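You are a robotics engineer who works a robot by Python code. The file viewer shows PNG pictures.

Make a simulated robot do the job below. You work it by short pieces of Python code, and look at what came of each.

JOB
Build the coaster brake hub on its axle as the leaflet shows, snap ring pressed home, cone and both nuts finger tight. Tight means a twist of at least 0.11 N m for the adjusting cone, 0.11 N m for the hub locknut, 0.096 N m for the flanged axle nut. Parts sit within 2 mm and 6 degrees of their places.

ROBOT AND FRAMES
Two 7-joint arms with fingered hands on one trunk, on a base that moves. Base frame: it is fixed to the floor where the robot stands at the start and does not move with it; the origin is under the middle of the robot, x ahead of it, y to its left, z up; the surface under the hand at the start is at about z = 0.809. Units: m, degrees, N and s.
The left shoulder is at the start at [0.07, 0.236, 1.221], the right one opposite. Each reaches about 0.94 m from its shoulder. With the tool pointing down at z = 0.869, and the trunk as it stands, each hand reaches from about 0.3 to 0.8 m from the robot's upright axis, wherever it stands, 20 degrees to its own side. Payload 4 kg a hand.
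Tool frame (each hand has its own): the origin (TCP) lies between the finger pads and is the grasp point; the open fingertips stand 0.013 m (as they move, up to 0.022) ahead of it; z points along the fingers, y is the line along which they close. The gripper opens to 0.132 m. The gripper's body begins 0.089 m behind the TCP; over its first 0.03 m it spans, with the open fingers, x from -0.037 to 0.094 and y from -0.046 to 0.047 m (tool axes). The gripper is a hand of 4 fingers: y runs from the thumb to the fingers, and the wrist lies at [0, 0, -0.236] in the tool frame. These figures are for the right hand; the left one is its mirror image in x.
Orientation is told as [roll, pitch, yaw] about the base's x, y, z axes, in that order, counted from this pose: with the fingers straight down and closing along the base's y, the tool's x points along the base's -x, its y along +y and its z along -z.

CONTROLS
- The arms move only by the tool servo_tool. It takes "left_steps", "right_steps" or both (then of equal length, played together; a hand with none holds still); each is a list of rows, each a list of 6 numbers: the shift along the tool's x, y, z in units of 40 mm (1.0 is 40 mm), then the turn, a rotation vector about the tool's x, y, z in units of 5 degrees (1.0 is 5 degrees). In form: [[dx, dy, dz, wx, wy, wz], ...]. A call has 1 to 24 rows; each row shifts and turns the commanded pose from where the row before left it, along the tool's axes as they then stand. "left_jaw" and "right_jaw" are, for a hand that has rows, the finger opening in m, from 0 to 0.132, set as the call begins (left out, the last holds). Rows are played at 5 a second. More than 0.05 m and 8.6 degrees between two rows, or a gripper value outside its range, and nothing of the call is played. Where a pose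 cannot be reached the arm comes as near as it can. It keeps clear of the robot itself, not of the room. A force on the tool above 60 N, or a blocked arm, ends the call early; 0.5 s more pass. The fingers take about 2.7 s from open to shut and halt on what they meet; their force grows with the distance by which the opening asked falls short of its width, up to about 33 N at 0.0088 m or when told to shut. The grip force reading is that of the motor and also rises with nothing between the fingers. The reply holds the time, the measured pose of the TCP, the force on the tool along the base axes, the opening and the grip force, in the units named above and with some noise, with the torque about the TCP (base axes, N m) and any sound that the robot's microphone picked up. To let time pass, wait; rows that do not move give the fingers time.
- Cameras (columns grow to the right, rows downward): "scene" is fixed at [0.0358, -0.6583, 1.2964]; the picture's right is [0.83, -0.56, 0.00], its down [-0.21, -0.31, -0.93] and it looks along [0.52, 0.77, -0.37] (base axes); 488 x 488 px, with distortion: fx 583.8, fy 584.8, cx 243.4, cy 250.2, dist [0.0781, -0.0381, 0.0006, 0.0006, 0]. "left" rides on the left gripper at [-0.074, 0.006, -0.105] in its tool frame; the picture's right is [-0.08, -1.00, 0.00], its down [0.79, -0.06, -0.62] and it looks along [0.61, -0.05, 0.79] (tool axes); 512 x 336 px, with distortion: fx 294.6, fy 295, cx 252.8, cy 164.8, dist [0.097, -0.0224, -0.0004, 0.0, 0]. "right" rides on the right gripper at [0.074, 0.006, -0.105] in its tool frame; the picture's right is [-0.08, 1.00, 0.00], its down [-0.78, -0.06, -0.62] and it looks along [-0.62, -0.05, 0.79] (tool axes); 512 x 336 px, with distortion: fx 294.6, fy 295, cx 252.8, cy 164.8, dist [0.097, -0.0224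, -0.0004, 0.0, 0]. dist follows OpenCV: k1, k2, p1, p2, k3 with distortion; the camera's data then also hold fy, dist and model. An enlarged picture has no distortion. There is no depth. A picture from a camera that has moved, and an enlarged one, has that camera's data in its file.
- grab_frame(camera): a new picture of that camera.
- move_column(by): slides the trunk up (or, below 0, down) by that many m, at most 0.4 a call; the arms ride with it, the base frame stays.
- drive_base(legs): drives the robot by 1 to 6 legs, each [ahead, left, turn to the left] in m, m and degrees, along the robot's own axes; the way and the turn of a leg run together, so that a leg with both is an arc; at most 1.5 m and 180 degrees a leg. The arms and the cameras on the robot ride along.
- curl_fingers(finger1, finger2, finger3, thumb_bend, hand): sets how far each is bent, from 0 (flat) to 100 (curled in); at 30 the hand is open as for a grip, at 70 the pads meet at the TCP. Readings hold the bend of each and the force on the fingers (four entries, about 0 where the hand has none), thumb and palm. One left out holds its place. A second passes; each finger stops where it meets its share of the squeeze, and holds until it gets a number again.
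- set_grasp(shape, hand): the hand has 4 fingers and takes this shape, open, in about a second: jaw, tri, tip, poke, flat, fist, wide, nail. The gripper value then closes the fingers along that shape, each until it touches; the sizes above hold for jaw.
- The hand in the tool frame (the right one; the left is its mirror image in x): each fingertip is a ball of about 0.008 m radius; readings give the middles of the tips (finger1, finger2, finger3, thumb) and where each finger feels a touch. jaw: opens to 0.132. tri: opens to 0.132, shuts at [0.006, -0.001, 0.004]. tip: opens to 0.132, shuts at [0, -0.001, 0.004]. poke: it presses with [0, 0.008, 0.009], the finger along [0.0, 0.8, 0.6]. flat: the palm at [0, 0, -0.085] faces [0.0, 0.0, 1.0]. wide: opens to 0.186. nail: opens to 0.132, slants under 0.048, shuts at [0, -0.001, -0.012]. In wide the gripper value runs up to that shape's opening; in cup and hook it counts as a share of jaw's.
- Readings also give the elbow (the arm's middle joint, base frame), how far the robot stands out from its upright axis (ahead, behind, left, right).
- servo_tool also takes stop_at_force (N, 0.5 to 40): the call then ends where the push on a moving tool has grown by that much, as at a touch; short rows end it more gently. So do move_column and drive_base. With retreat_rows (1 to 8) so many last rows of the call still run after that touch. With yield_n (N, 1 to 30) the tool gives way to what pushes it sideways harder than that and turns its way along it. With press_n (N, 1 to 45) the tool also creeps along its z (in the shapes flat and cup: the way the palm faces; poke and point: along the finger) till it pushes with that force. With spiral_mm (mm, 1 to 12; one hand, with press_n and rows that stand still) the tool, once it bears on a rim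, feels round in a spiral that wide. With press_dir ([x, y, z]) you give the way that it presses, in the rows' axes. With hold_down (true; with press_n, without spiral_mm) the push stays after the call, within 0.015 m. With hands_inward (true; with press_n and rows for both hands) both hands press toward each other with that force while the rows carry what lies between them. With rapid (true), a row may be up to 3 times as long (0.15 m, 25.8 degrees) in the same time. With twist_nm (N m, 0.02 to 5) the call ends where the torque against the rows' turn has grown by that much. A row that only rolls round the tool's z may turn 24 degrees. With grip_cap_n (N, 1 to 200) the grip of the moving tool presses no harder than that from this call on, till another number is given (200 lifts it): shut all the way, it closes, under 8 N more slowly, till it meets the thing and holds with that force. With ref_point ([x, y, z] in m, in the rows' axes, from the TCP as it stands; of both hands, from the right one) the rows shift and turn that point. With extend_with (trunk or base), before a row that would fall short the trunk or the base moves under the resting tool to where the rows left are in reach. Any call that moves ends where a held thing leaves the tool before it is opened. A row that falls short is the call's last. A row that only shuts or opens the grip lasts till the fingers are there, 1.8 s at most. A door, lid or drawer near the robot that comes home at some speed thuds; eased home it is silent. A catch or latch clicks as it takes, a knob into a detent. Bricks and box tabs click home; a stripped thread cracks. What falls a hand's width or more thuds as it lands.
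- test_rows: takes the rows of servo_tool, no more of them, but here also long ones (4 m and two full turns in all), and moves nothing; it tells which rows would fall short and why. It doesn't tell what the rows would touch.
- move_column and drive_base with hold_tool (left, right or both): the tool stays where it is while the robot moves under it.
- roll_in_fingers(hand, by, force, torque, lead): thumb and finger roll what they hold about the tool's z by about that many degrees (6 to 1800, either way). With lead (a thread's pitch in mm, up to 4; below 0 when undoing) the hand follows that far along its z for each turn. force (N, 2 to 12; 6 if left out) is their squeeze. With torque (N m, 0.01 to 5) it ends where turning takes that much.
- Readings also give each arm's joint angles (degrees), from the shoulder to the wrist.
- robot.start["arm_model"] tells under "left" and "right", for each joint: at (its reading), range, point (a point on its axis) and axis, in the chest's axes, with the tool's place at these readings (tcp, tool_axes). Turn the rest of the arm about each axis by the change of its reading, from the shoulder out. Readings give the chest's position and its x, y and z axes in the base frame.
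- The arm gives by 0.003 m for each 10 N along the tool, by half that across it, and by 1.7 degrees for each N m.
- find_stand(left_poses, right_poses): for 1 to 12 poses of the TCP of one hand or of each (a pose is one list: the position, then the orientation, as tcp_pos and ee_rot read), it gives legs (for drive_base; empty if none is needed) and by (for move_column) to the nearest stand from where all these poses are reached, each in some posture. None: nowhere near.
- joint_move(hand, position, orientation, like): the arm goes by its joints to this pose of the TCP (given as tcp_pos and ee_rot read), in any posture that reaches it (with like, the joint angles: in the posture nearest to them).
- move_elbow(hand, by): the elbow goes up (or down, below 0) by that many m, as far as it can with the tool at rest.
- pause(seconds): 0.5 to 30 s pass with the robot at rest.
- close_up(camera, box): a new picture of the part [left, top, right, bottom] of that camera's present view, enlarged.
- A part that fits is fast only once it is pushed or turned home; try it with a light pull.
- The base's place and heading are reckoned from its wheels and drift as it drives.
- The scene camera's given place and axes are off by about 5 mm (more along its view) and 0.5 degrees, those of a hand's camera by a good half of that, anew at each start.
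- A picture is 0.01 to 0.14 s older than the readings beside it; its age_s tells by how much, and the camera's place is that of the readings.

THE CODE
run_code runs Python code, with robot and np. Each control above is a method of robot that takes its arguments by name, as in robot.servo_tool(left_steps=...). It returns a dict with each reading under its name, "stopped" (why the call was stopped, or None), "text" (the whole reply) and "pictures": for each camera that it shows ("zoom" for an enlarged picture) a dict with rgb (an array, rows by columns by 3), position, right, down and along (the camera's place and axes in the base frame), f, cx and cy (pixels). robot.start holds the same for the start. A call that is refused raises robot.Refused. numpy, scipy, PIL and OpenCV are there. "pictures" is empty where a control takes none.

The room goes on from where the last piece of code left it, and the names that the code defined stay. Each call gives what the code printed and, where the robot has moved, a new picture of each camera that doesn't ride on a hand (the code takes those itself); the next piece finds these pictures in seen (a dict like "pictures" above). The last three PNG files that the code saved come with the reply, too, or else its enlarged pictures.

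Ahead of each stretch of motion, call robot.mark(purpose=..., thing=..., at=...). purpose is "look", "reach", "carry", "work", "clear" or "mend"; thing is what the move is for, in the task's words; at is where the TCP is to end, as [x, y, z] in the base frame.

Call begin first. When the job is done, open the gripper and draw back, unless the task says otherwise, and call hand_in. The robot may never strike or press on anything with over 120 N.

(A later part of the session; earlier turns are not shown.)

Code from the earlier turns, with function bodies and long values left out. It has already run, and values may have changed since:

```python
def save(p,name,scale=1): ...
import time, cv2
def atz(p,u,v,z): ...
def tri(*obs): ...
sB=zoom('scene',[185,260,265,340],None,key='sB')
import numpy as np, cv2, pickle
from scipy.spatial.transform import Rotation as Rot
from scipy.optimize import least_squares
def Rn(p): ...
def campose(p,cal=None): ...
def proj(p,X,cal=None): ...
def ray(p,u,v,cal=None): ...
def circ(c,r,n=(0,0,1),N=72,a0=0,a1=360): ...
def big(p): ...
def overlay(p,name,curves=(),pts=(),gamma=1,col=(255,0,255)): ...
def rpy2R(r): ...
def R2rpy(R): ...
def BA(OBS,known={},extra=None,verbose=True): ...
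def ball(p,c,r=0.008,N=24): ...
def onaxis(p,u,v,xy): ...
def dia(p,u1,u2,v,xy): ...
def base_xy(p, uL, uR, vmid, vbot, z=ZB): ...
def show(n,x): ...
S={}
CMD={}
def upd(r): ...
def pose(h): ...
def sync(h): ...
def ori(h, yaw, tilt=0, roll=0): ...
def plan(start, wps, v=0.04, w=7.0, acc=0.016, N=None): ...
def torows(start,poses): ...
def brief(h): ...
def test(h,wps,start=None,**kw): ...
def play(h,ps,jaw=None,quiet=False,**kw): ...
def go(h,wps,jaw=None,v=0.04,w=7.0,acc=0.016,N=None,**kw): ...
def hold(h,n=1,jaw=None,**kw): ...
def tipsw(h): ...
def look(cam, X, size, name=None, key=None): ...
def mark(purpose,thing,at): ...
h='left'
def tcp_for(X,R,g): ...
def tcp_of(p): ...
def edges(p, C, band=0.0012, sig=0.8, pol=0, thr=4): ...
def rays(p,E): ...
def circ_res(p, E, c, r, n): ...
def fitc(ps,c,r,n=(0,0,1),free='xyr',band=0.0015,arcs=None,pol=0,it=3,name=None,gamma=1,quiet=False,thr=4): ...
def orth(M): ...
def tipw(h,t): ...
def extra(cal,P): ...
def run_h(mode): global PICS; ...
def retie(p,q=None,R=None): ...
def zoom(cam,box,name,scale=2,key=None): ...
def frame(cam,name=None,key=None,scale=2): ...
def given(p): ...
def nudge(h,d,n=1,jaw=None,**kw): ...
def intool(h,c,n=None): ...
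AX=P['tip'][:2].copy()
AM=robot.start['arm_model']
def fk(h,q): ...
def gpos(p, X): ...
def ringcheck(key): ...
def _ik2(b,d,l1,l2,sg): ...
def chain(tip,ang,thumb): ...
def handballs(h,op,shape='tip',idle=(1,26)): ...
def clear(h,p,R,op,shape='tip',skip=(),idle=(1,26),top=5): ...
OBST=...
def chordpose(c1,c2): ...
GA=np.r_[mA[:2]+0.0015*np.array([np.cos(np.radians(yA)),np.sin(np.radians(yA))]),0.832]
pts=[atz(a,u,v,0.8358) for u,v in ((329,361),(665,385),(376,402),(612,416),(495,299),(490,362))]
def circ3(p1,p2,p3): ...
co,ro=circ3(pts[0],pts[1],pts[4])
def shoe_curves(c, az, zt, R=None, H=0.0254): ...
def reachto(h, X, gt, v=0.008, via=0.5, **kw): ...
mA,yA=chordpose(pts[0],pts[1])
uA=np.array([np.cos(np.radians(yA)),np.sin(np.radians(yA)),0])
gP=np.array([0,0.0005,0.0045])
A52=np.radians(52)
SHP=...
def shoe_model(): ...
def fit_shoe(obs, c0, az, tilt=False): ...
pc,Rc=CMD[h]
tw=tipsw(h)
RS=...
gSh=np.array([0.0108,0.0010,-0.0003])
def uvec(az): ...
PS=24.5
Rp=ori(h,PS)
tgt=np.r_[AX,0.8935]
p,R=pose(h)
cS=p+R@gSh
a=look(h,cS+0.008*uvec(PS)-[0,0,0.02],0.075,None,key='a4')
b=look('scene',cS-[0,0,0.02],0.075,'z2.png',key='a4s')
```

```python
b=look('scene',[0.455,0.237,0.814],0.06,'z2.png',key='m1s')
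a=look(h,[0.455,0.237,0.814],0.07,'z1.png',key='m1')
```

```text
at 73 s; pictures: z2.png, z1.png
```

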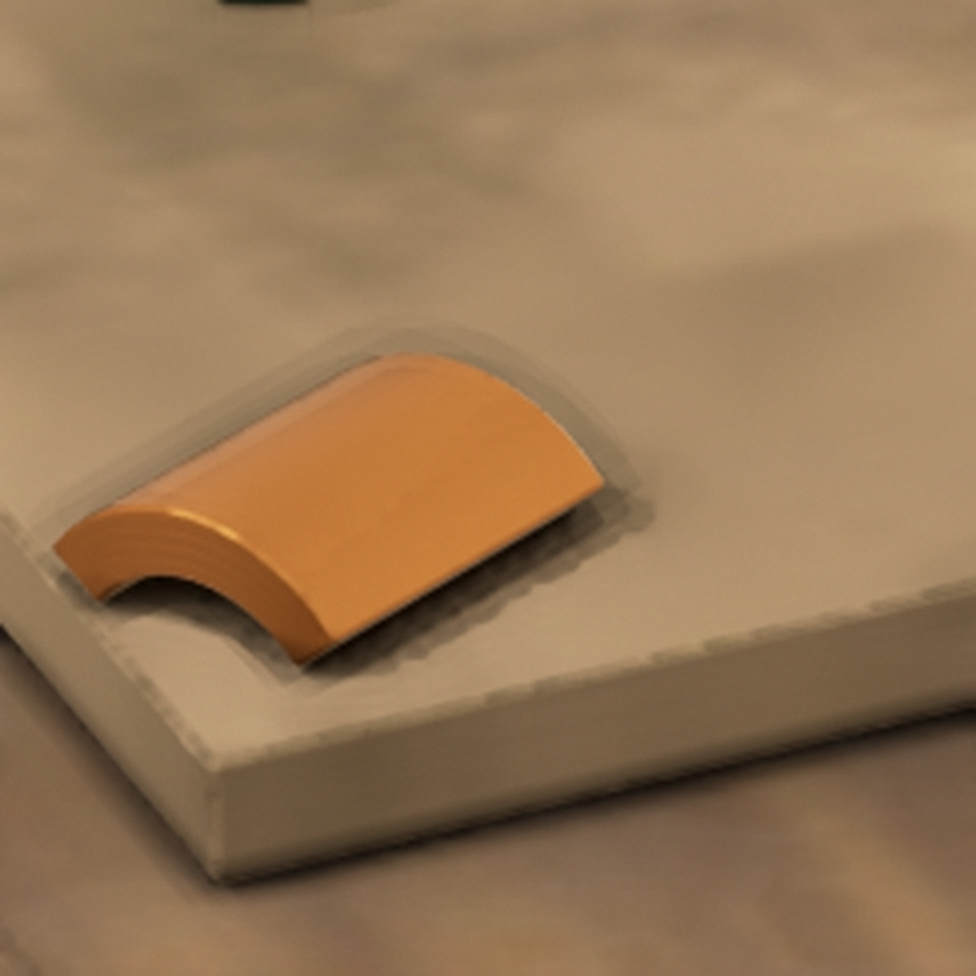

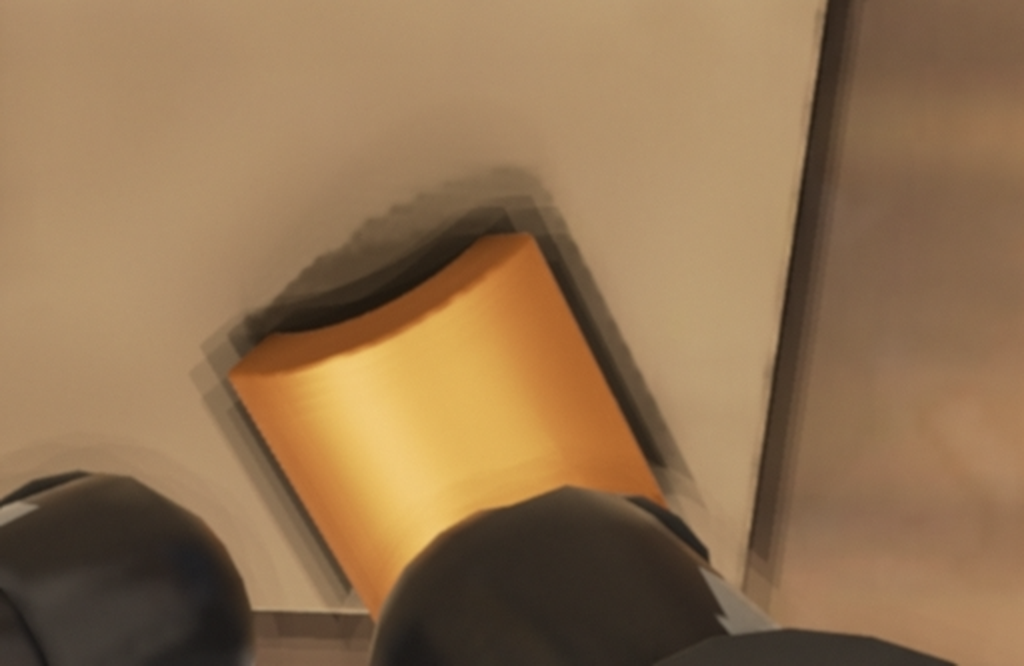

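```python
def fit_shoe6(obs,c0,R0_,quiet=False,prior=None):
    def up(x): return np.array(c0)+x[:3]/1000,Rot.from_rotvec(np.radians(x[3:6])).as_matrix()@R0_
    def f(x):
        c,R=up(x); r=[(proj(p,c+R@SHP[k])-[u,v])*np.linalg.norm(c-p['position'])/(p['f']*p['scale'])*1000 for p,k,u,v in obs]
        if prior is not None: r.append(x*prior)
        return np.concatenate(r)
    s=least_squares(f,np.zeros(6)); c,R=up(s.x)
    if not quiet: print('centre',c,'u',R[:,0].round(3),'top',R[:,2].round(3),'res',np.abs(s.fun).max().round(2))
    return c,R
zt=uvec(195); Rl=np.array([[0,0,1],np.cross(zt,[0,0,1]),zt]).T
print(Rl[:,1])
cs_,Rs_=fit_shoe6([(b,'oL',54,548),(b,'oR',333,643),(b,'iL',99,599),(b,'iR',299,664),(b,'oRb',604,483)],[0.434,0.233,0.804],Rl,prior=np.array([0,0,0,.1,.1,0]))
ca_,Ra_=fit_shoe6([(a,'oLb',230,376),(a,'oRb',532,236),(a,'iLb',271,334),(a,'iRb',491,237)],cs_,Rs_,prior=np.array([0,0,0,.1,.1,0]))
cL,RL=fit_shoe6([(b,'oL',54,548),(b,'oR',333,643),(b,'iL',99,599),(b,'iR',299,664),(b,'oRb',604,483),(a,'oLb',230,376),(a,'oRb',532,236),(a,'iLb',271,334),(a,'iRb',491,237)],cs_,Rs_)
yL=np.degrees(np.arctan2(RL[1,2],RL[0,2]))%360; mid=cL+RL@[0.00893,0,-0.0127]; print(yL,mid)
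overlay(b,'z2.png',[cL+c@RL.T for c in shoe_model()]);
def orih(h,az,el=0):
    # level hand, palm on the side az of the target, camera up
    z=-uvec(az); x=np.array([0,0,-1. if h=='left' else 1.]); R=np.array([x,np.cross(z,x),z]).T
    return Rot.from_rotvec(np.cross(z,[0,0,-1])*np.radians(el)).as_matrix()@R
RH=orih(h,144.5); print(R2rpy(RH),np.allclose(RH,ori(h,144.5-180,90)))
Rg=ori(h,yL); Pg=np.r_[mid[:2],0.807]
PH=np.r_[AX,0.884]+uvec(144.5)*0.004
test(h,[(Pg+[0,0,0.07],ori(h,90)),(Pg+[0,0,0.05],ori(h,180)),(Pg,Rg)])
for R_ in (RH,):
    try: print(robot.find_stand(left_poses=[list(PH)+list(R2rpy(R_))])['text'])
    except Exception as e: print(e)
test(h,[(PH+[-0.03,0.03,0.03],ori(h,-35.5,45)),(PH,RH)]);
```

```text
[-0.2588  0.9659  0.    ]
centre [0.4314 0.2303 0.8073] u [-0.003 -0.011  1.   ] top [-0.921 -0.39  -0.007] res 0.19
centre [0.4356 0.2359 0.8074] u [-0.018  0.002  1.   ] top [-0.919 -0.394 -0.016] res 0.31
centre [0.434  0.2362 0.8041] u [-0.013 -0.022  1.   ] top [-0.921 -0.39  -0.02 ] res 0.45
202.95664043015978 [0.4456 0.2409 0.8133]
solution.py:74: UserWarning: Gimbal lock detected. Setting third angle to zero since it is not possible to uniquely determine all angles.
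[-35.5 -90.    0. ] True
every row is in reach
left fingertips at the last pose, as now bent (base frame): [[0.466, 0.138, 0.819], [0.451, 0.231, 0.801], [0.508, 0.156, 0.819], [0.442, 0.251, 0.803]]
legs: []
by: 0.0
left hand would fall short: row 11, 12, 13, 14, 15, 16 (row 11: joint 3, 7 at its end (1 is at the shoulder); short by 0.007 m and 6.0 degrees; another posture of the arm reaches the last pose; with extend_with the robot looks for a place from which the rows are in reach)
left fingertips at the last pose, as now bent (base frame): [[0.56, 0.22, 0.907], [0.523, 0.135, 0.884], [0.56, 0.22, 0.861], [0.508, 0.118, 0.884]]
at 73 s; pictures: scene, z2.png
```

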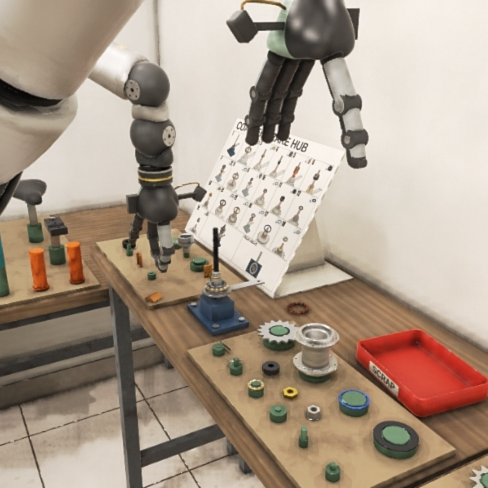

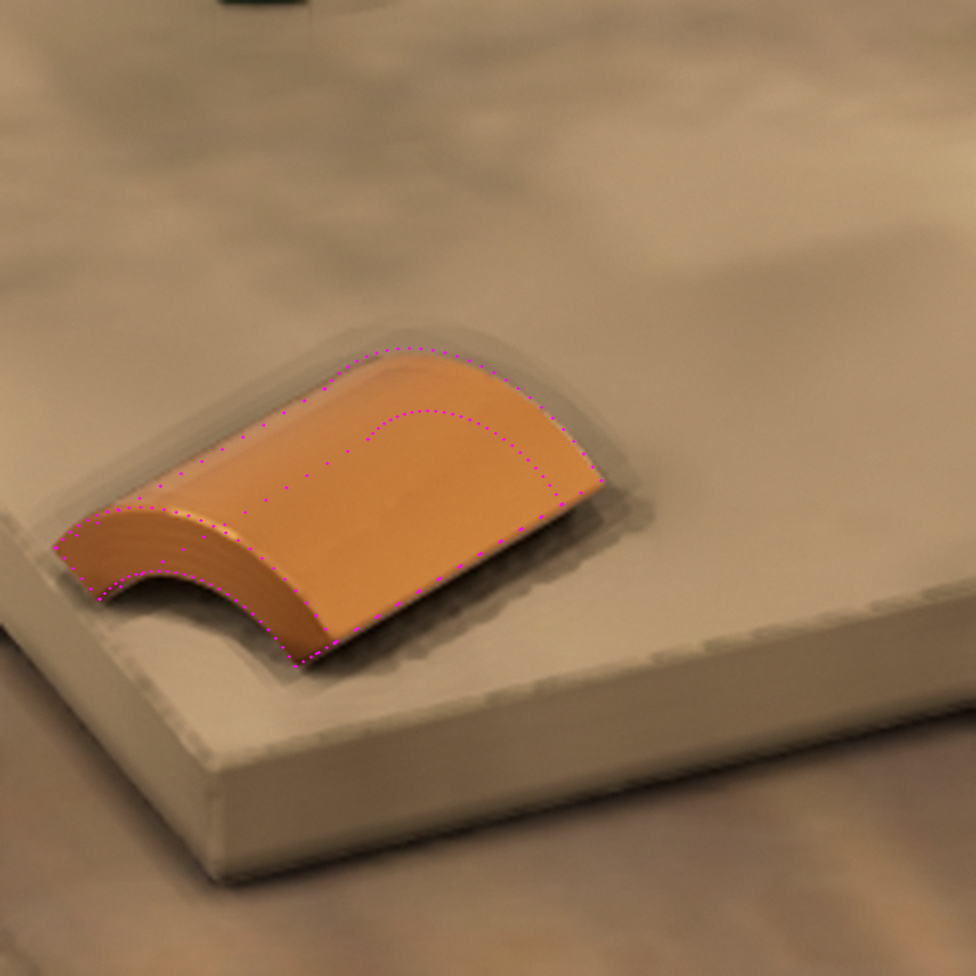

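```python
def iks(h,pos,R,dz=0,n=40,seed=0):
    lim=np.array(AM[h]['range']); rng=np.random.default_rng(seed); ch=np.array([0.004,0,1.22+dz]); out=[]
    mid=lim.mean(1); half=(lim[:,1]-lim[:,0])/2
    def f(q):
        p,Q=fk(h,q); return np.r_[(p+ch-pos)*1000,np.degrees(Rot.from_matrix(Q@R.T).as_rotvec())*3,0.3*((q-mid)/half)**4]
    for i in range(n):
        q0=np.array(S[h+'_joint angles']) if i==0 else rng.uniform(lim[:,0],lim[:,1])
        s=least_squares(f,np.clip(q0,lim[:,0]+.1,lim[:,1]-.1),bounds=(lim[:,0],lim[:,1]),max_nfev=60)
        if np.abs(s.fun[:6]).max()<0.5 and not any(np.abs(s.x-o).max()<15 for o in out): out.append(s.x)
    return [(o.round(0).tolist(),round(float(np.minimum(o-lim[:,0],lim[:,1]-o).min()),0)) for o in out]
t0=time.time()
print('L up',iks('left',PH,RH,n=10))
print('L down20',iks('left',PH,ori('left',144.5,-70),n=10))
print('L down30',iks('left',PH,ori('left',144.5,-60),n=6))
PH2=np.r_[AX,0.884]+uvec(264.5)*0.004
print('R up15',iks('right',PH2,orih('right',264.5,15),n=10), orih('right',264.5,15))
print(time.time()-t0)
```

```text
L up [([-15.0, 44.0, -27.0, 118.0, 7.0, 6.0, 119.0], 26.0), ([170.0, 130.0, 143.0, 118.0, 16.0, 6.0, 123.0], 0.0)]
L down20 [([19.0, 66.0, -65.0, 128.0, 14.0, -22.0, -40.0], 16.0), ([65.0, 66.0, -119.0, 128.0, 33.0, -23.0, -34.0], 16.0), ([-17.0, 25.0, -1.0, 128.0, -35.0, -24.0, -58.0], 16.0), ([4.0, 62.0, -46.0, 128.0, 6.0, -21.0, -43.0], 16.0), ([49.0, 68.0, -100.0, 128.0, 26.0, -23.0, -36.0], 16.0)]
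L down30 [([40.0, 69.0, -78.0, 131.0, 1.0, -31.0, -25.0], 13.0), ([82.0, 65.0, -128.0, 131.0, 17.0, -32.0, -19.0], 13.0), ([-9.0, 35.0, -7.0, 130.0, -41.0, -35.0, -42.0], 14.0)]
R up15 [([43.0, 31.0, -65.0, 94.0, -30.0, 12.0, 133.0], 39.0)] [[ 0.0248  0.9954  0.0926]
 [ 0.2576 -0.0958  0.9615]
 [ 0.9659 -0.     -0.2588]]
10.006430387496948
at 73 s; pictures: none, as the robot has not moved
```

```python
print('block top corners',[atz(sB,u,v,0.8435).round(4) for u,v in ((183,432),(335,565),(598,505))], 'foot',atz(sB,340,745,0.811),'plate',[atz(sB,u,v,0.811).round(4) for u,v in ((25,555),(340,875),(780,757))])
OBST.pop('block'); OBST.pop('plate')
for k in ('shA1','shA2','shA3'): OBST.pop(k)
e1,e2=uvec(-5.5),uvec(84.5)
for i,(sx,sy) in enumerate([(x,y) for x in (-1,0,1) for y in (-1,-.5,0,.5,1)]):
    c_=np.r_[AX,0]+e1*sx*0.017+e2*sy*0.020; OBST['block%d'%i]=(c_[0],c_[1],0.008,0.8445)
    c_=np.r_[AX,0]+e1*sx*0.025+e2*sy*0.045; OBST['plate%d'%i]=(c_[0],c_[1],0.011,0.8115 if abs(sx*sy)<1 else 0.815)
GL=np.r_[(mid+0.003*uvec(203))[:2],0.8068]
for yaw in (180,185,188,192,196): print(yaw,clear(h,GL,ori(h,yaw),0.036,'nail',skip=('board',),idle=(1,),top=3))
def testlong(h,wps):
    rows=torows(CMD[h],[(np.array(p),R) for p,R in wps]); r=robot.test_rows(**{h+'_steps':rows}); print(r['text'])
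PH=np.r_[AX,0.884]+uvec(144.5)*0.004
for mids in ([(0.44,0.26,0.90,230,20),(0.44,0.25,0.92,280,50),(0.46,0.19,0.91,315,80)],[(0.44,0.26,0.90,215,35),(0.44,0.25,0.92,260,70),(0.46,0.19,0.91,310,88)],[(0.44,0.26,0.90,250,5),(0.44,0.25,0.92,290,40),(0.46,0.19,0.91,320,80)]):
    testlong(h,[(GL+[0,0.03,0.08],ori(h,60)),(GL+[0,0.02,0.07],ori(h,130)),(GL+[0,0,0.05],ori(h,187)),(GL,ori(h,187)),(GL+[0,0,0.04],ori(h,187))]+[(m[:3],ori(h,m[3],m[4])) for m in mids]+[(PH,RH)])
```

```text
block top corners [array([0.4908, 0.1464, 0.8435]), array([0.4875, 0.0988, 0.8435]), array([0.5275, 0.0935, 0.8435])] foot [0.4914 0.1054 0.811 ] plate [array([0.4829, 0.1814, 0.811 ]), array([0.4725, 0.0743, 0.811 ]), array([0.5407, 0.0676, 0.811 ])]
180 [('plate2', np.float64(6.6), 'idle1'), ('plate3', np.float64(11.1), 'idle1'), ('block4', np.float64(13.2), 'idle1')]
185 [('plate2', np.float64(1.4), 'idle1'), ('plate3', np.float64(3.7), 'idle1'), ('block3', np.float64(6.2), 'idle1')]
188 [('plate2', np.float64(0.3), 'idle1'), ('plate3', np.float64(0.5), 'idle1'), ('block3', np.float64(1.1), 'idle1')]
192 [('block3', np.float64(-4.6), 'idle1'), ('block4', np.float64(-4.0), 'idle1'), ('disc', np.float64(-1.9), 'idle1')]
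196 [('block4', np.float64(-8.2), 'idle1'), ('block3', np.float64(-6.8), 'idle1'), ('disc', np.float64(-5.0), 'idle1')]
every row is in reach
left fingertips at the last pose, as now bent (base frame): [[0.56, 0.22, 0.907], [0.523, 0.135, 0.884], [0.561, 0.22, 0.861], [0.508, 0.118, 0.884]]
every row is in reach
left fingertips at the last pose, as now bent (base frame): [[0.56, 0.219, 0.907], [0.523, 0.135, 0.884], [0.56, 0.22, 0.861], [0.508, 0.118, 0.884]]
every row is in reach
left fingertips at the last pose, as now bent (base frame): [[0.56, 0.22, 0.907], [0.523, 0.135, 0.884], [0.56, 0.22, 0.861], [0.508, 0.118, 0.884]]
at 73 s; pictures: scene
```

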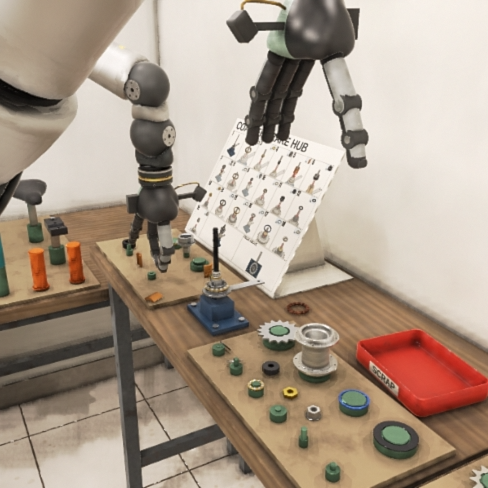

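```python
Rg=ori(h,184)
mark('mend','brake shoe',GL)
upd(robot.set_grasp(shape='nail',hand=h))
go(h,[([0.455,0.252,0.872],ori(h,90),0.03),(GL+[0,0.002,0.045],ori(h,178),0.02),(GL+[0,0,0.02],Rg)],jaw=0.036,w=8.0,v=0.035)
tw=tipsw(h)
a=look(h,mid,0.08,None,key='m2'); overlay(a,'z1.png',[cL+c@RL.T for c in shoe_model()],list(tw),gamma=0.8)
b=look('scene',mid+[0.02,-0.03,0.02],0.16,'z2.png',key='m2s')
```

```text
t=80.0 left pos [0.4436, 0.2395, 0.8281] rot [0.1, -0.2, -175.9] F [0.6, 0.3, -0.4] M [0.02, 0.0, 0.02] open 0.0368 grip 0.0 ff [0.1, 0.0, 0.0, 0.0, 0.0, 0.1] stopped None
   tips [[-0.0228, 0.0973, -0.0078], [0.0001, 0.0255, -0.0108], [0.0226, 0.0988, -0.0084], [0.0007, -0.0283, -0.0118]] bend [5.0, 63.0, 5.0, 47.0] q [95.2, 48.8, -112.5, 117.0, -71.9, -5.2, 70.9]
   meas-cmd mm [ 0.8 -0.2  1.3] deg [-0.11  0.19  0.1 ]
    ["left joints allow a turn about the tool's z of: [250.0, -100.0]"]
at 80 s; pictures: scene, z1.png, z2.png
```

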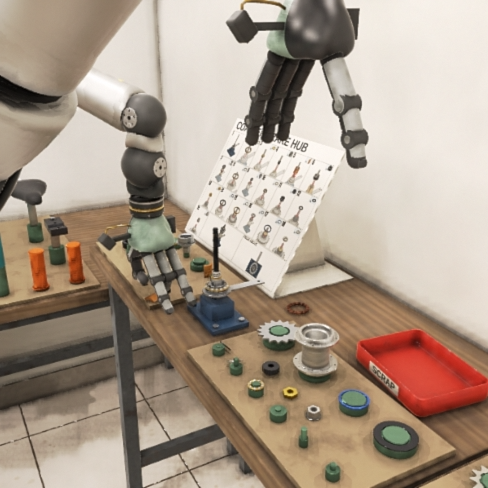

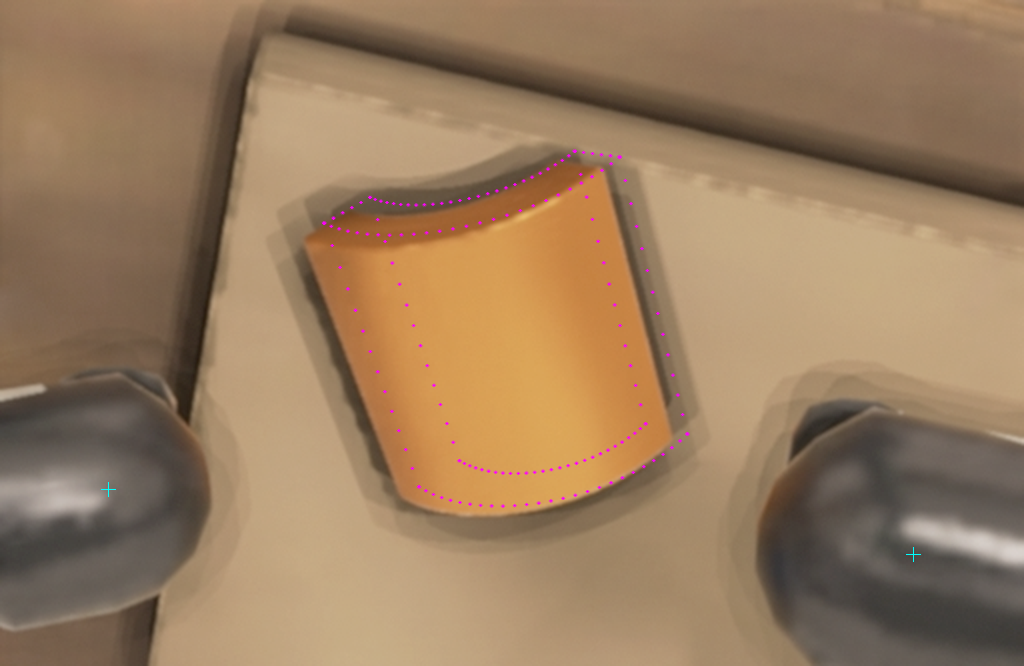

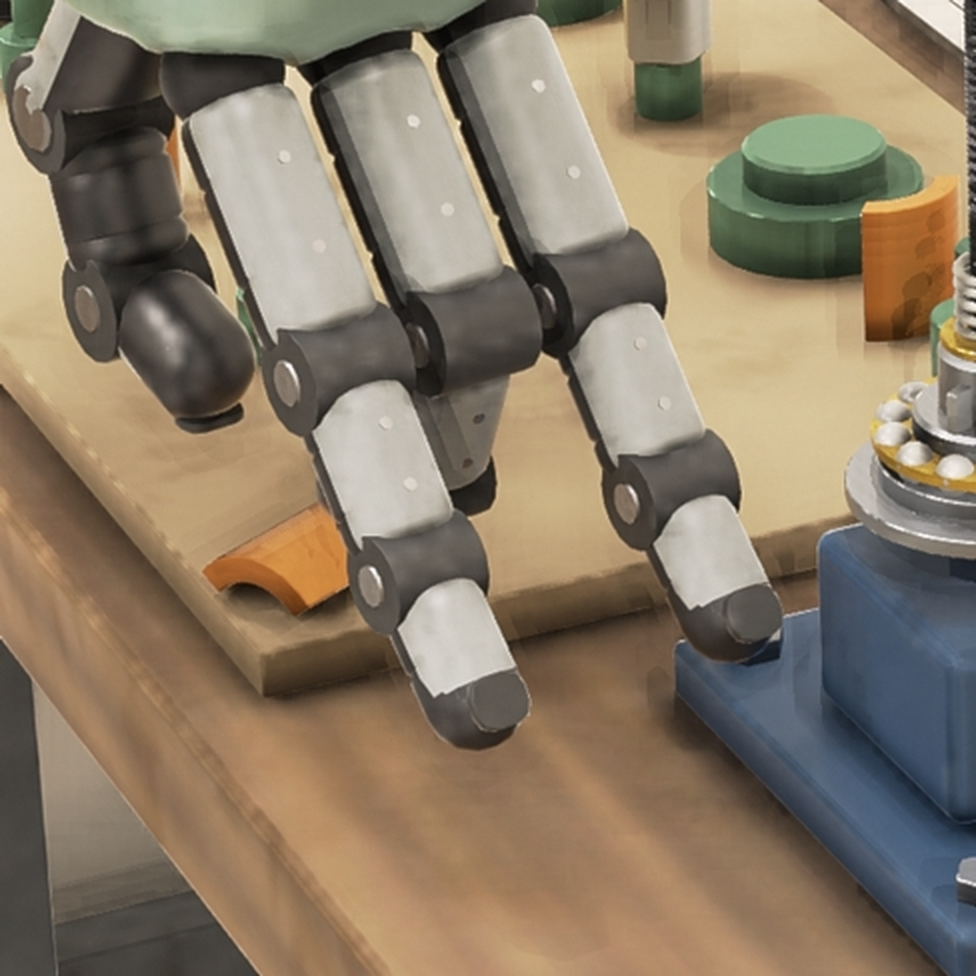

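```python
cr,Rr_=fit_shoe6([(a,'oR',305,241),(a,'oL',605,169),(a,'oRb',402,497),(a,'oLb',672,440),(a,'iR',348,215)],cL,RL,prior=np.array([0,0,0.3,.3,.3,0]))
midr=cr+Rr_@[0.00893,0,-0.0097]; print(midr,intool(h,midr))
reachto(h,np.r_[midr[:2],midr[2]-0.0012],[0,-0.0012,-0.0035],v=0.006,jaw=0.029,stop_at_force=2.0)
tw=tipsw(h)
a=look(h,mid,0.07,None,key='m3'); overlay(a,'z1.png',[],list(tw),gamma=0.8)
b=look('scene',mid+[0.0,-0.0,0.01],0.10,'z2.png',key='m3s')
```

```text
centre [0.4351 0.2348 0.8046] u [-0.007 -0.006  1.   ] top [-0.918 -0.397 -0.009] res 0.42
[0.444  0.2386 0.8136] [0.0003 0.0009 0.0145]
shift mm [  0.4  -2.1 -19.2]
t=81.3 left pos [0.4437, 0.237, 0.8094] rot [0.1, -0.2, -176.0] F [0.4, -0.1, -0.1] M [-0.03, 0.0, 0.01] open 0.0295 grip 0.0 ff [0.0, 0.0, 0.0, 0.1, 0.0, 0.0] stopped None
   tips [[-0.0231, 0.0978, -0.0081], [0.0002, 0.0213, -0.012], [0.0226, 0.0988, -0.0084], [0.0003, -0.0255, -0.0132]] bend [5.0, 67.0, 5.0, 50.0] q [92.8, 47.8, -113.1, 115.2, -70.1, -7.1, 69.8]
   meas-cmd mm [ 0.5 -0.6  1.8] deg [-0.11  0.19  0.  ]
    ["left joints allow a turn about the tool's z of: [250.0, -100.0]"]
at 81 s; pictures: scene, z1.png, z2.png
```

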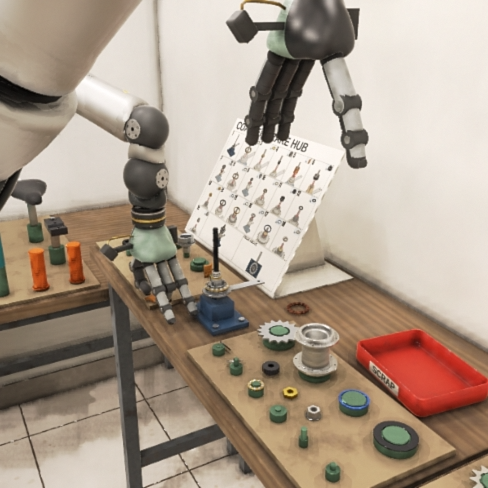

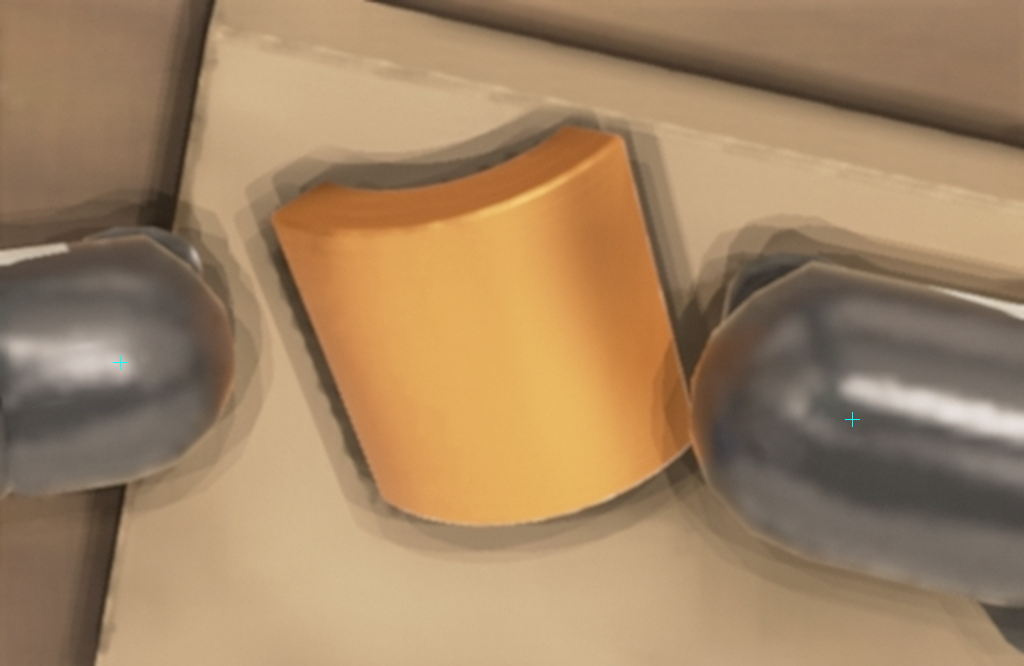

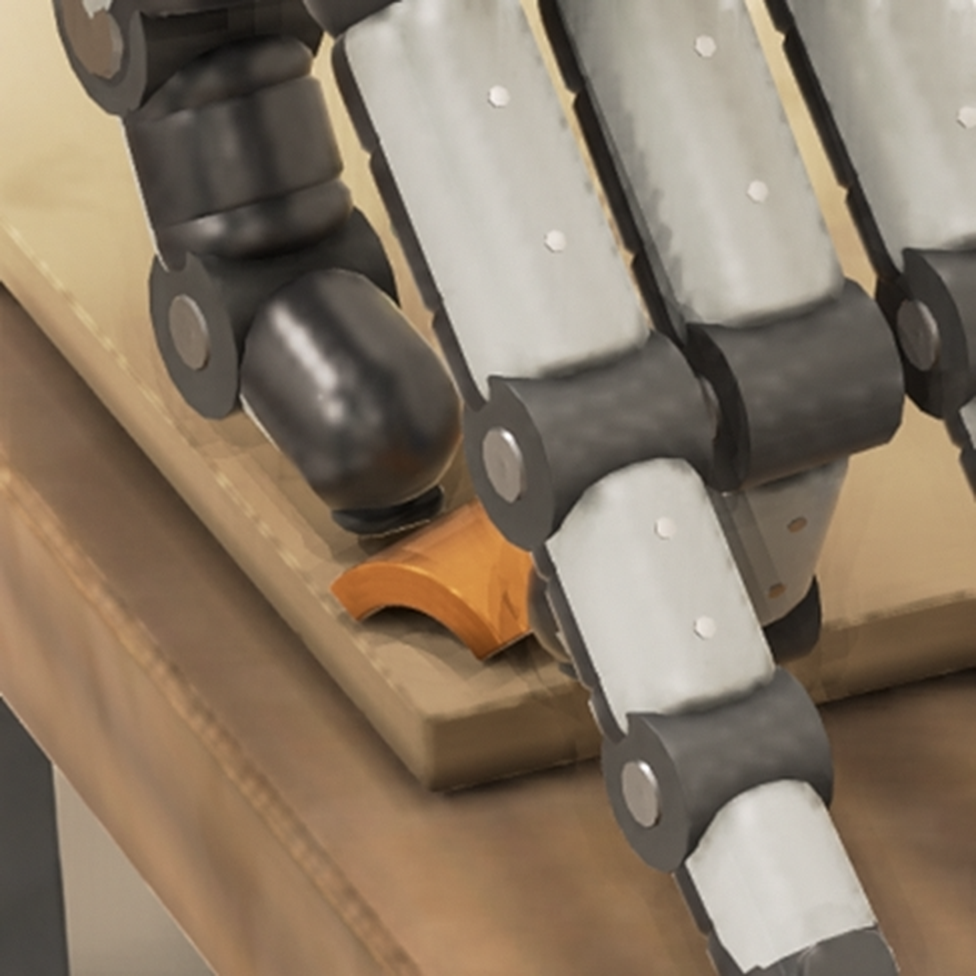

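```python
pc,Rc=CMD[h]
r=play(h,[(pc-Rc[:,1]*0.001-[0,0,0.001],Rc),(pc-Rc[:,1]*0.001-[0,0,0.002],Rc),(pc-Rc[:,1]*0.001-[0,0,0.003],Rc),(pc-Rc[:,1]*0.001-[0,0,0.0038],Rc)],stop_at_force=1.8)
hold(h,5,jaw=0.0,grip_cap_n=5)
tw=tipsw(h)
a=look(h,mid,0.07,None,key='m4'); overlay(a,'z1.png',[],list(tw),gamma=0.8)
b=look('scene',mid+[0.0,-0.0,0.01],0.08,'z2.png',key='m4s')
```

```text
t=82.8 left pos [0.4442, 0.2395, 0.8061] rot [0.1, -0.2, -175.9] F [0.5, 0.7, 0.3] M [-0.02, -0.01, 0.0] open 0.0291 grip 0.0 ff [0.0, 0.2, 0.1, 0.0, 0.1, 0.0] stopped stopped in row 4 (left hand): the force on the tool changed by as much as was asked; the commanded pose now lies on the row's line, as far along as the tool got
   tips [[-0.0231, 0.0978, -0.0081], [0.0, 0.0231, -0.0112], [0.0232, 0.1033, -0.0123], [-0.0002, -0.0244, -0.013]] bend [4.0, 66.0, 1.0, 50.0] q [92.5, 48.0, -113.1, 115.0, -69.9, -7.2, 69.4]
   meas-cmd mm [0. 0. 0.] deg [0. 0. 0.]
    ["left joints allow a turn about the tool's z of: [250.0, -100.0]", "stopped in row 4 (left hand): the force on the tool changed by as much as was asked; the commanded pose now lies on the row's line, as far along as the tool got"]
t=84.9 left pos [0.4444, 0.2386, 0.8066] rot [0.2, -0.2, -176.1] F [-1.2, -0.8, 1.1] M [-0.13, 0.02, -0.02] open 0.016 grip 5.5 ff [0.6, 4.2, 1.5, 0.0, 4.5, 0.1] stopped None
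   tips [[-0.0226, 0.0864, 0.0], [0.0006, 0.0139, -0.011], [0.0228, 0.0855, 0.0006], [-0.0005, -0.0201, -0.0134]] bend [18.0, 72.0, 19.0, 53.0] q [92.6, 48.1, -113.1, 115.0, -69.8, -7.1, 69.3]
   meas-cmd mm [ 0.2 -0.9  0.5] deg [-0.1  -0.01 -0.2 ]
    ["left joints allow a turn about the tool's z of: [250.0, -100.0]"]
at 85 s; pictures: scene, z1.png, z2.png
```

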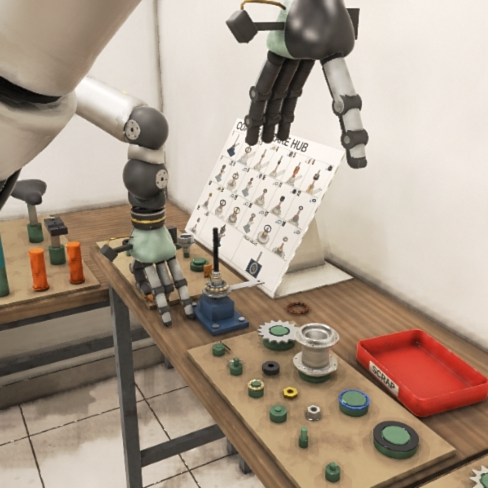

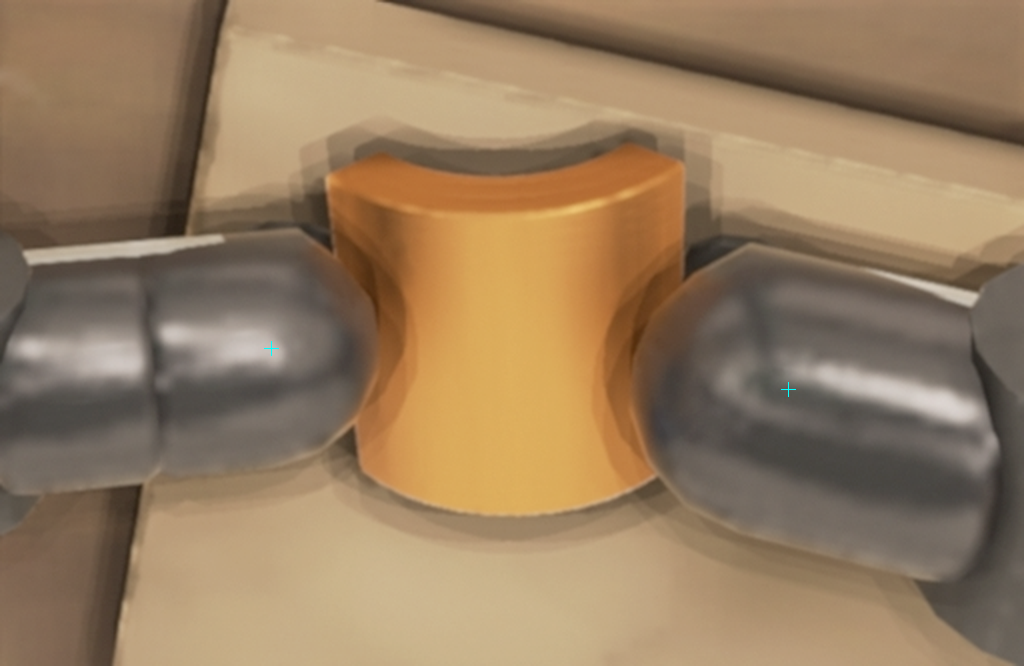

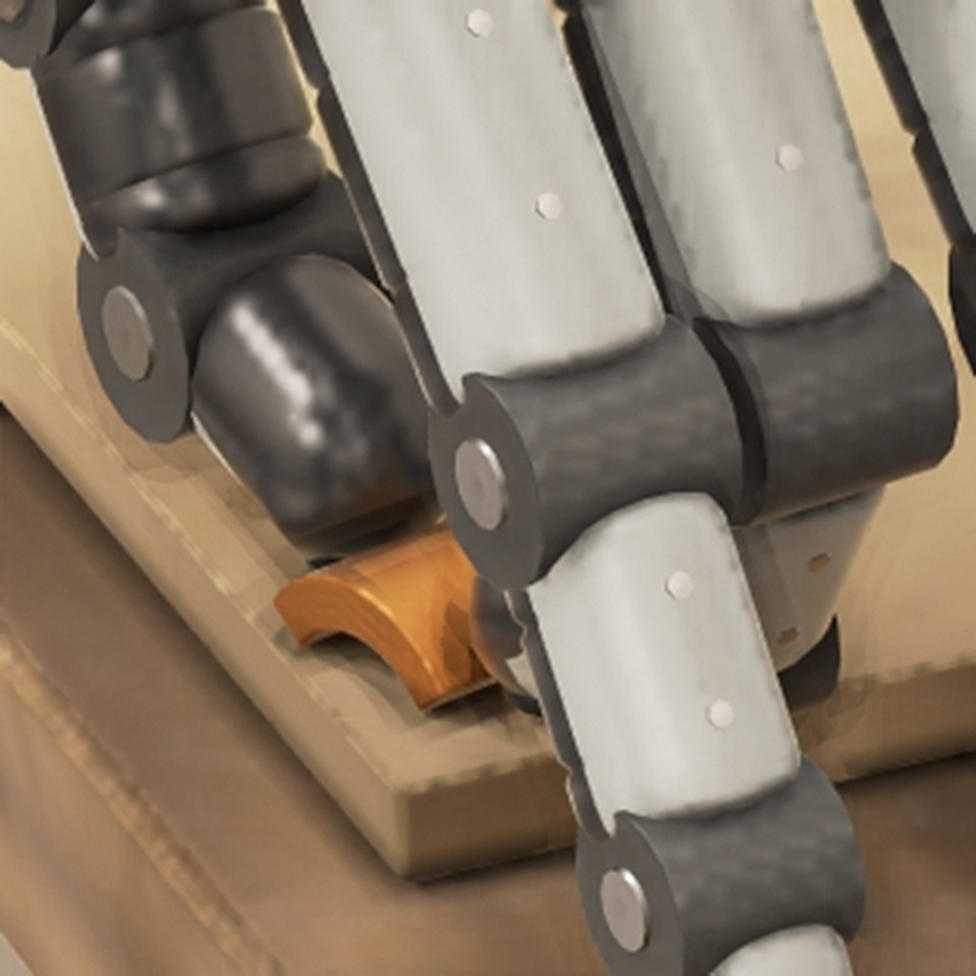

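```python
pc,Rc=CMD[h]
go(h,[(pc+[0,0,0.015],Rc)],v=0.004)
a=look(h,mid+[0,0,0.015],0.07,None,key='m5'); overlay(a,'z1.png',[],[],gamma=0.8)
b=look('scene',mid+[0.0,-0.0,0.015],0.08,'z2.png',key='m5s')
```

```text
t=86.1 left pos [0.444, 0.238, 0.8207] rot [0.0, -0.2, -175.9] F [-0.1, 0.1, 0.6] M [-0.01, -0.02, 0.0] open 0.0159 grip 4.5 ff [0.1, 4.6, 0.0, 0.0, 4.4, 0.0] stopped None
   tips [[-0.0226, 0.0864, 0.0], [0.0006, 0.0139, -0.011], [0.0227, 0.0829, 0.0024], [-0.0005, -0.0201, -0.0134]] bend [19.0, 72.0, 22.0, 53.0] q [94.0, 48.4, -112.1, 116.3, -71.6, -6.0, 70.4]
   meas-cmd mm [-0.2 -1.5 -0.4] deg [ 0.1   0.01 -0.  ]
    ["left joints allow a turn about the tool's z of: [250.0, -100.0]"]
at 86 s; pictures: scene, z1.png, z2.png
```

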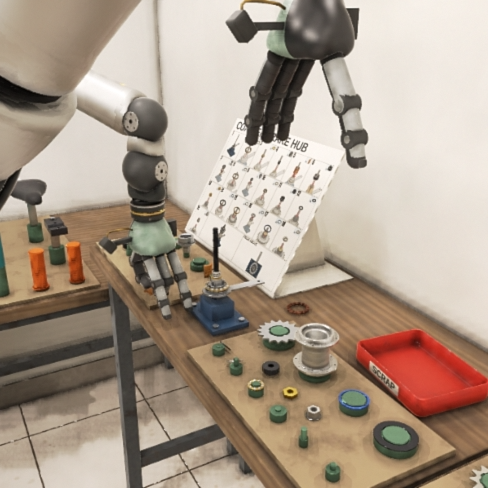

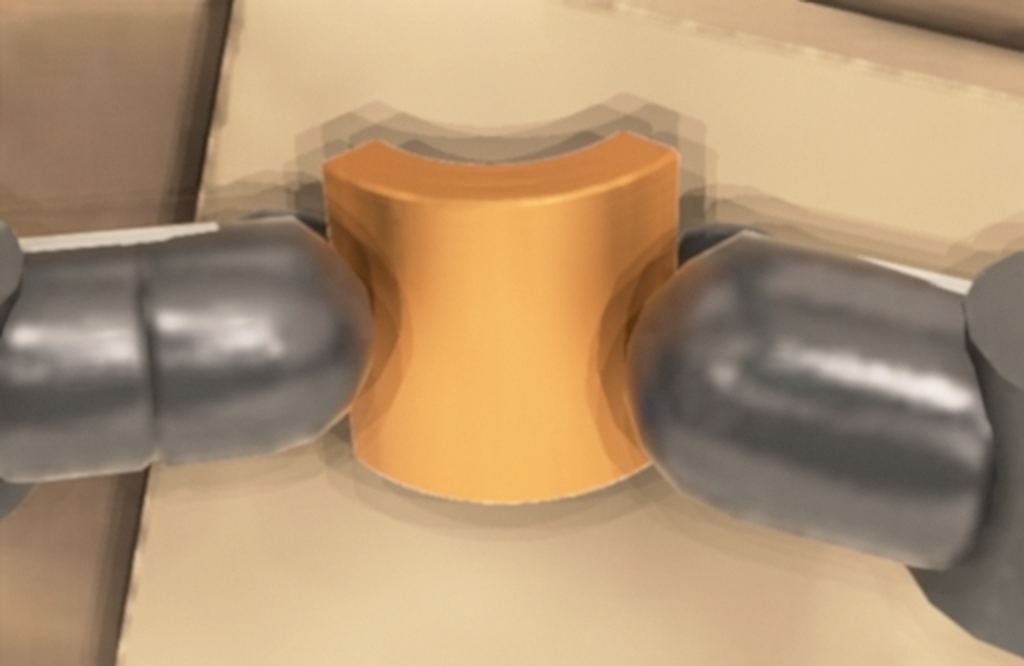

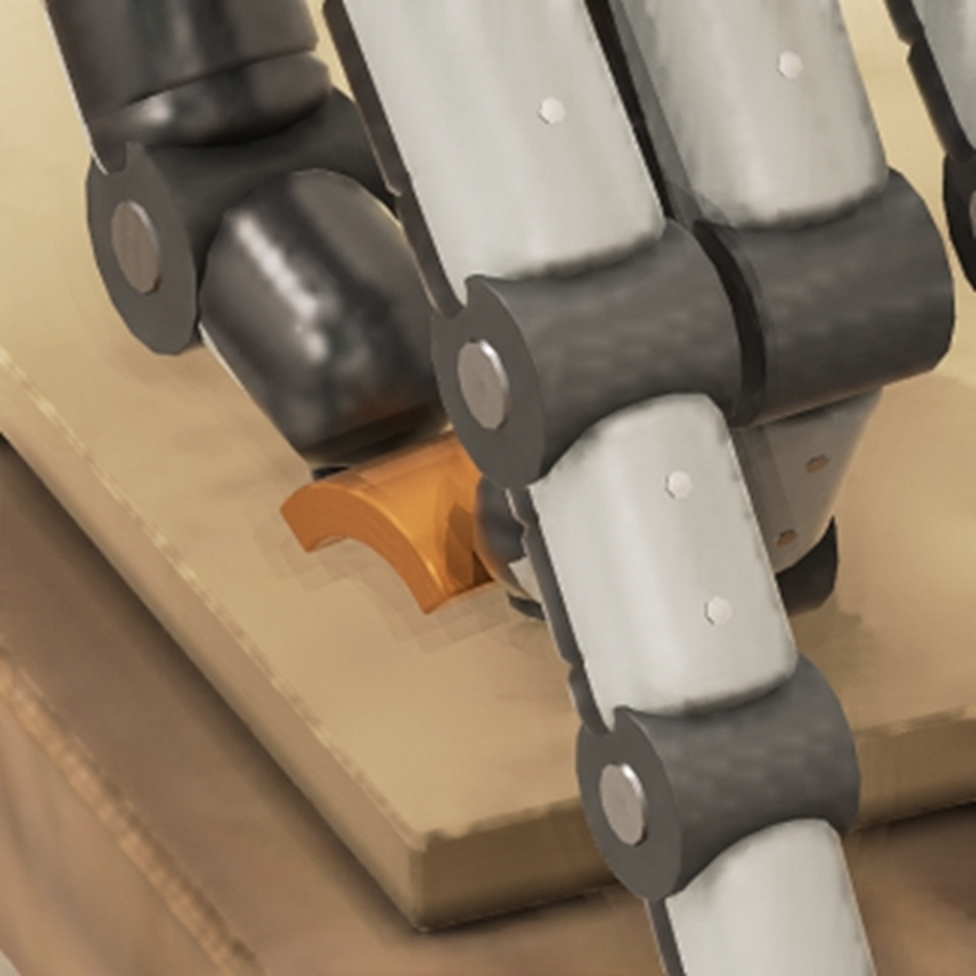

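```python
SHP['om']=[0.0145,0,0]; SHP['omb']=[0.0145,0,-0.0254]
zt=uvec(188); Rl=np.array([[0,0,1],np.cross(zt,[0,0,1]),zt]).T
o1=[(a,'oR',324,164),(a,'iR',378,140),(a,'iL',625,130),(a,'oL',679,153),(a,'oRb',355,453),(a,'omb',506,503),(a,'om',502,200)]
c1,Q1=fit_shoe6(o1,[0.434,0.238,0.819],Rl)
c2,Q2=fit_shoe6(o1+[(b,'oL',280,510),(b,'iL',308,551),(b,'iR',425,612)],c1,Q1)
p,R=pose(h)
for c_,Q_ in ((c1,Q1),(c2,Q2)): print(R.T@(c_-p),(R.T@Q_).round(3))
overlay(a,'z1.png',[c1+c@Q1.T for c in shoe_model()]);
gSh,QSh=R.T@(c1-p),R.T@Q1
def shoe_target(az,out=0,up=0):
    Q=Rot.from_euler('z',az,degrees=True).as_matrix(); R=Q@QSh.T; c=np.r_[AX,0.8935+up]+uvec(az)*out
    return c-R@gSh,R
pT,RT=shoe_target(144.5); print(pT,RT.round(3))
path=[(CMD[h][0]+[0,0.005,0.04],ori(h,187)),([0.44,0.26,0.90],ori(h,230,20)),([0.44,0.25,0.92],ori(h,280,50)),([0.46,0.19,0.91],ori(h,315,80)),shoe_target(144.5,0.012,0.004),(pT,RT)]
testlong(h,path)
for q,Q in plan(CMD[h],path)[::3]: print(q.round(3),clear(h,q,Q,0.016,'nail',top=3))
```

```text
centre [0.4328 0.2379 0.8175] u [-0.001  0.01   1.   ] top [-0.986 -0.169  0.   ] res 0.28
centre [0.4323 0.2379 0.8183] u [0.01  0.004 1.   ] top [-0.985 -0.174  0.01 ] res 0.43
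[-0.0111 -0.0007  0.0033] [[-0.004 -0.098 -0.995]
 [-0.011 -0.995  0.098]
 [-1.     0.011  0.003]]
[-0.0117 -0.0007  0.0024] [[ 0.006 -0.103 -0.995]
 [-0.004 -0.995  0.103]
 [-1.     0.003 -0.007]]
[0.5115 0.1303 0.8825] [[ 0.061  0.586  0.808]
 [ 0.078  0.804 -0.59 ]
 [-0.995  0.098  0.003]]
every row is in reach
left fingertips at the last pose, as now bent (base frame): [[0.56, 0.197, 0.914], [0.511, 0.147, 0.884], [0.563, 0.197, 0.868], [0.489, 0.121, 0.88]]
[0.444 0.241 0.833] [('block3', np.float64(4.9), 'idle1'), ('disc', np.float64(6.2), 'idle1'), ('block2', np.float64(7.1), 'idle1')]
[0.443 0.249 0.872] [('b1', np.float64(15.0), 'idle1'), ('disc', np.float64(21.8), 'idle1'), ('axle', np.float64(22.6), 'idle1')]
[0.441 0.256 0.889] [('axle', np.float64(30.5), 'idle1'), ('b1', np.float64(40.1), 'idle1'), ('disc', np.float64(47.2), 'idle26')]
[0.44  0.259 0.901] [('axle', np.float64(45.3), 'idle1'), ('b1', np.float64(56.5), 'idle26'), ('disc', np.float64(60.4), 'idle26')]
[0.44  0.256 0.908] [('axle', np.float64(70.6), 'idle26'), ('shC1', np.float64(73.0), 'idle26'), ('springpin', np.float64(74.8), 'idle26')]
[0.44  0.252 0.916] [('shC1', np.float64(72.8), 'idle26'), ('shC2', np.float64(77.2), 'idle1'), ('springpin', np.float64(79.9), 'idle26')]
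[0.442 0.244 0.919] [('shC1', np.float64(74.1), 'idle26'), ('shC2', np.float64(80.1), 'idle1'), ('board', np.float64(80.8), 'idle26')]
[0.451 0.217 0.914] [('shC1', np.float64(69.7), 'idle1'), ('shC2', np.float64(75.9), 'idle1'), ('board', np.float64(76.5), 'idle26')]
[0.461 0.19  0.909] [('shC1', np.float64(62.2), 'idle1'), ('board', np.float64(65.0), 'box'), ('springpin', np.float64(69.4), 'idle26')]
[0.504 0.136 0.886] [('b1', np.float64(8.9), 'th'), ('axle', np.float64(14.5), 'th'), ('disc', np.float64(17.4), 'th')]
at 86 s; pictures: scene, z1.png
```

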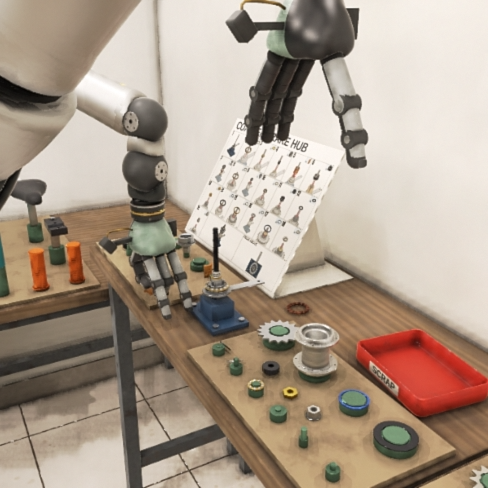

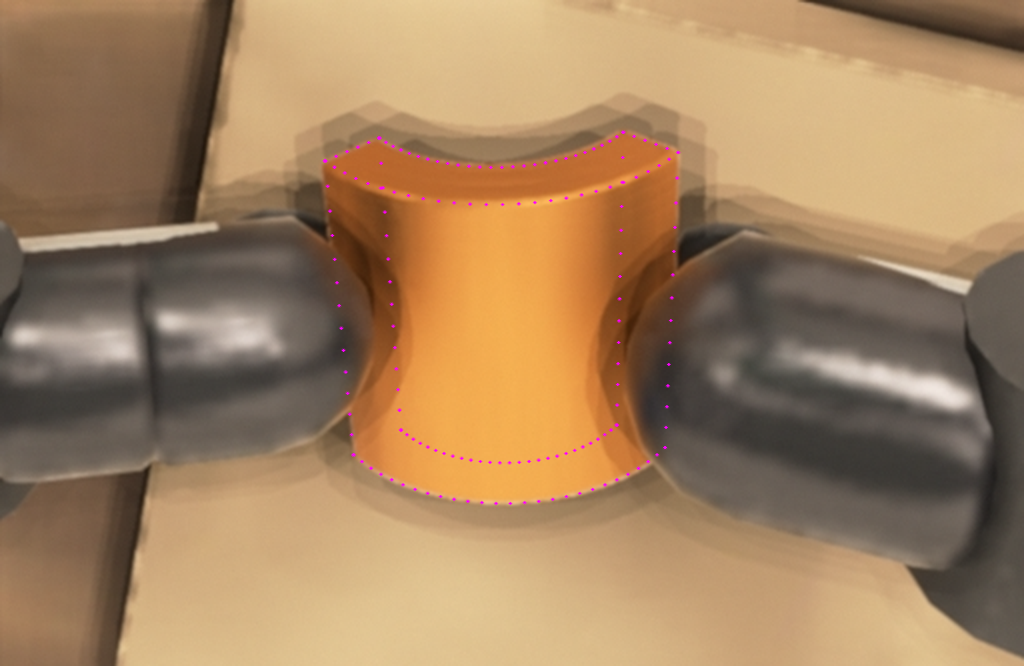

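```python
mark('carry','brake shoe',pT)
path=[(CMD[h][0]+[0,0.008,0.045],ori(h,187),0.02,0.015),([0.44,0.26,0.90],ori(h,230,20),0.1),([0.44,0.25,0.92],ori(h,280,50),0.1),([0.465,0.18,0.905],ori(h,317,82),0.03),shoe_target(144.5,0.012,0.004)+(0,0.015)]
go(h,path,v=0.03,w=6.5)
p,R=pose(h); cS,QS=p+R@gSh,R@QSh
a=look(h,np.r_[AX,0.878]+uvec(144.5)*0.012,0.08,None,key='m6'); overlay(a,'z1.png',[cS+c@QS.T for c in shoe_model()],[],gamma=0.8)
b=look('scene',np.r_[AX,0.878]+uvec(144.5)*0.012,0.08,None,key='m6s'); overlay(b,'z2.png',[cS+c@QS.T for c in shoe_model()],[],gamma=0.8); print(S['left_elbow'])
```

```text
t=93.1 left pos [0.5017, 0.1342, 0.8857] rot [94.1, -84.2, -129.8] F [0.0, -0.1, -1.4] M [0.0, -0.03, 0.05] open 0.0156 grip 4.9 ff [0.1, 4.2, 0.0, 0.1, 4.5, 0.1] stopped None
   tips [[-0.0226, 0.0864, 0.0], [0.0006, 0.0139, -0.011], [0.0227, 0.0829, 0.0024], [-0.0005, -0.0201, -0.0134]] bend [19.0, 72.0, 22.0, 53.0] q [47.7, 59.6, -116.7, 115.6, 59.1, -1.2, 131.7]
   meas-cmd mm [-0.  -3.  -0.8] deg [-0.03 -0.27  0.4 ]
    ["left joints allow a turn about the tool's z of: [310.0, -40.0]"]
[0.2092, 0.5211, 1.0785]
at 93 s; pictures: scene, z1.png, z2.png
```

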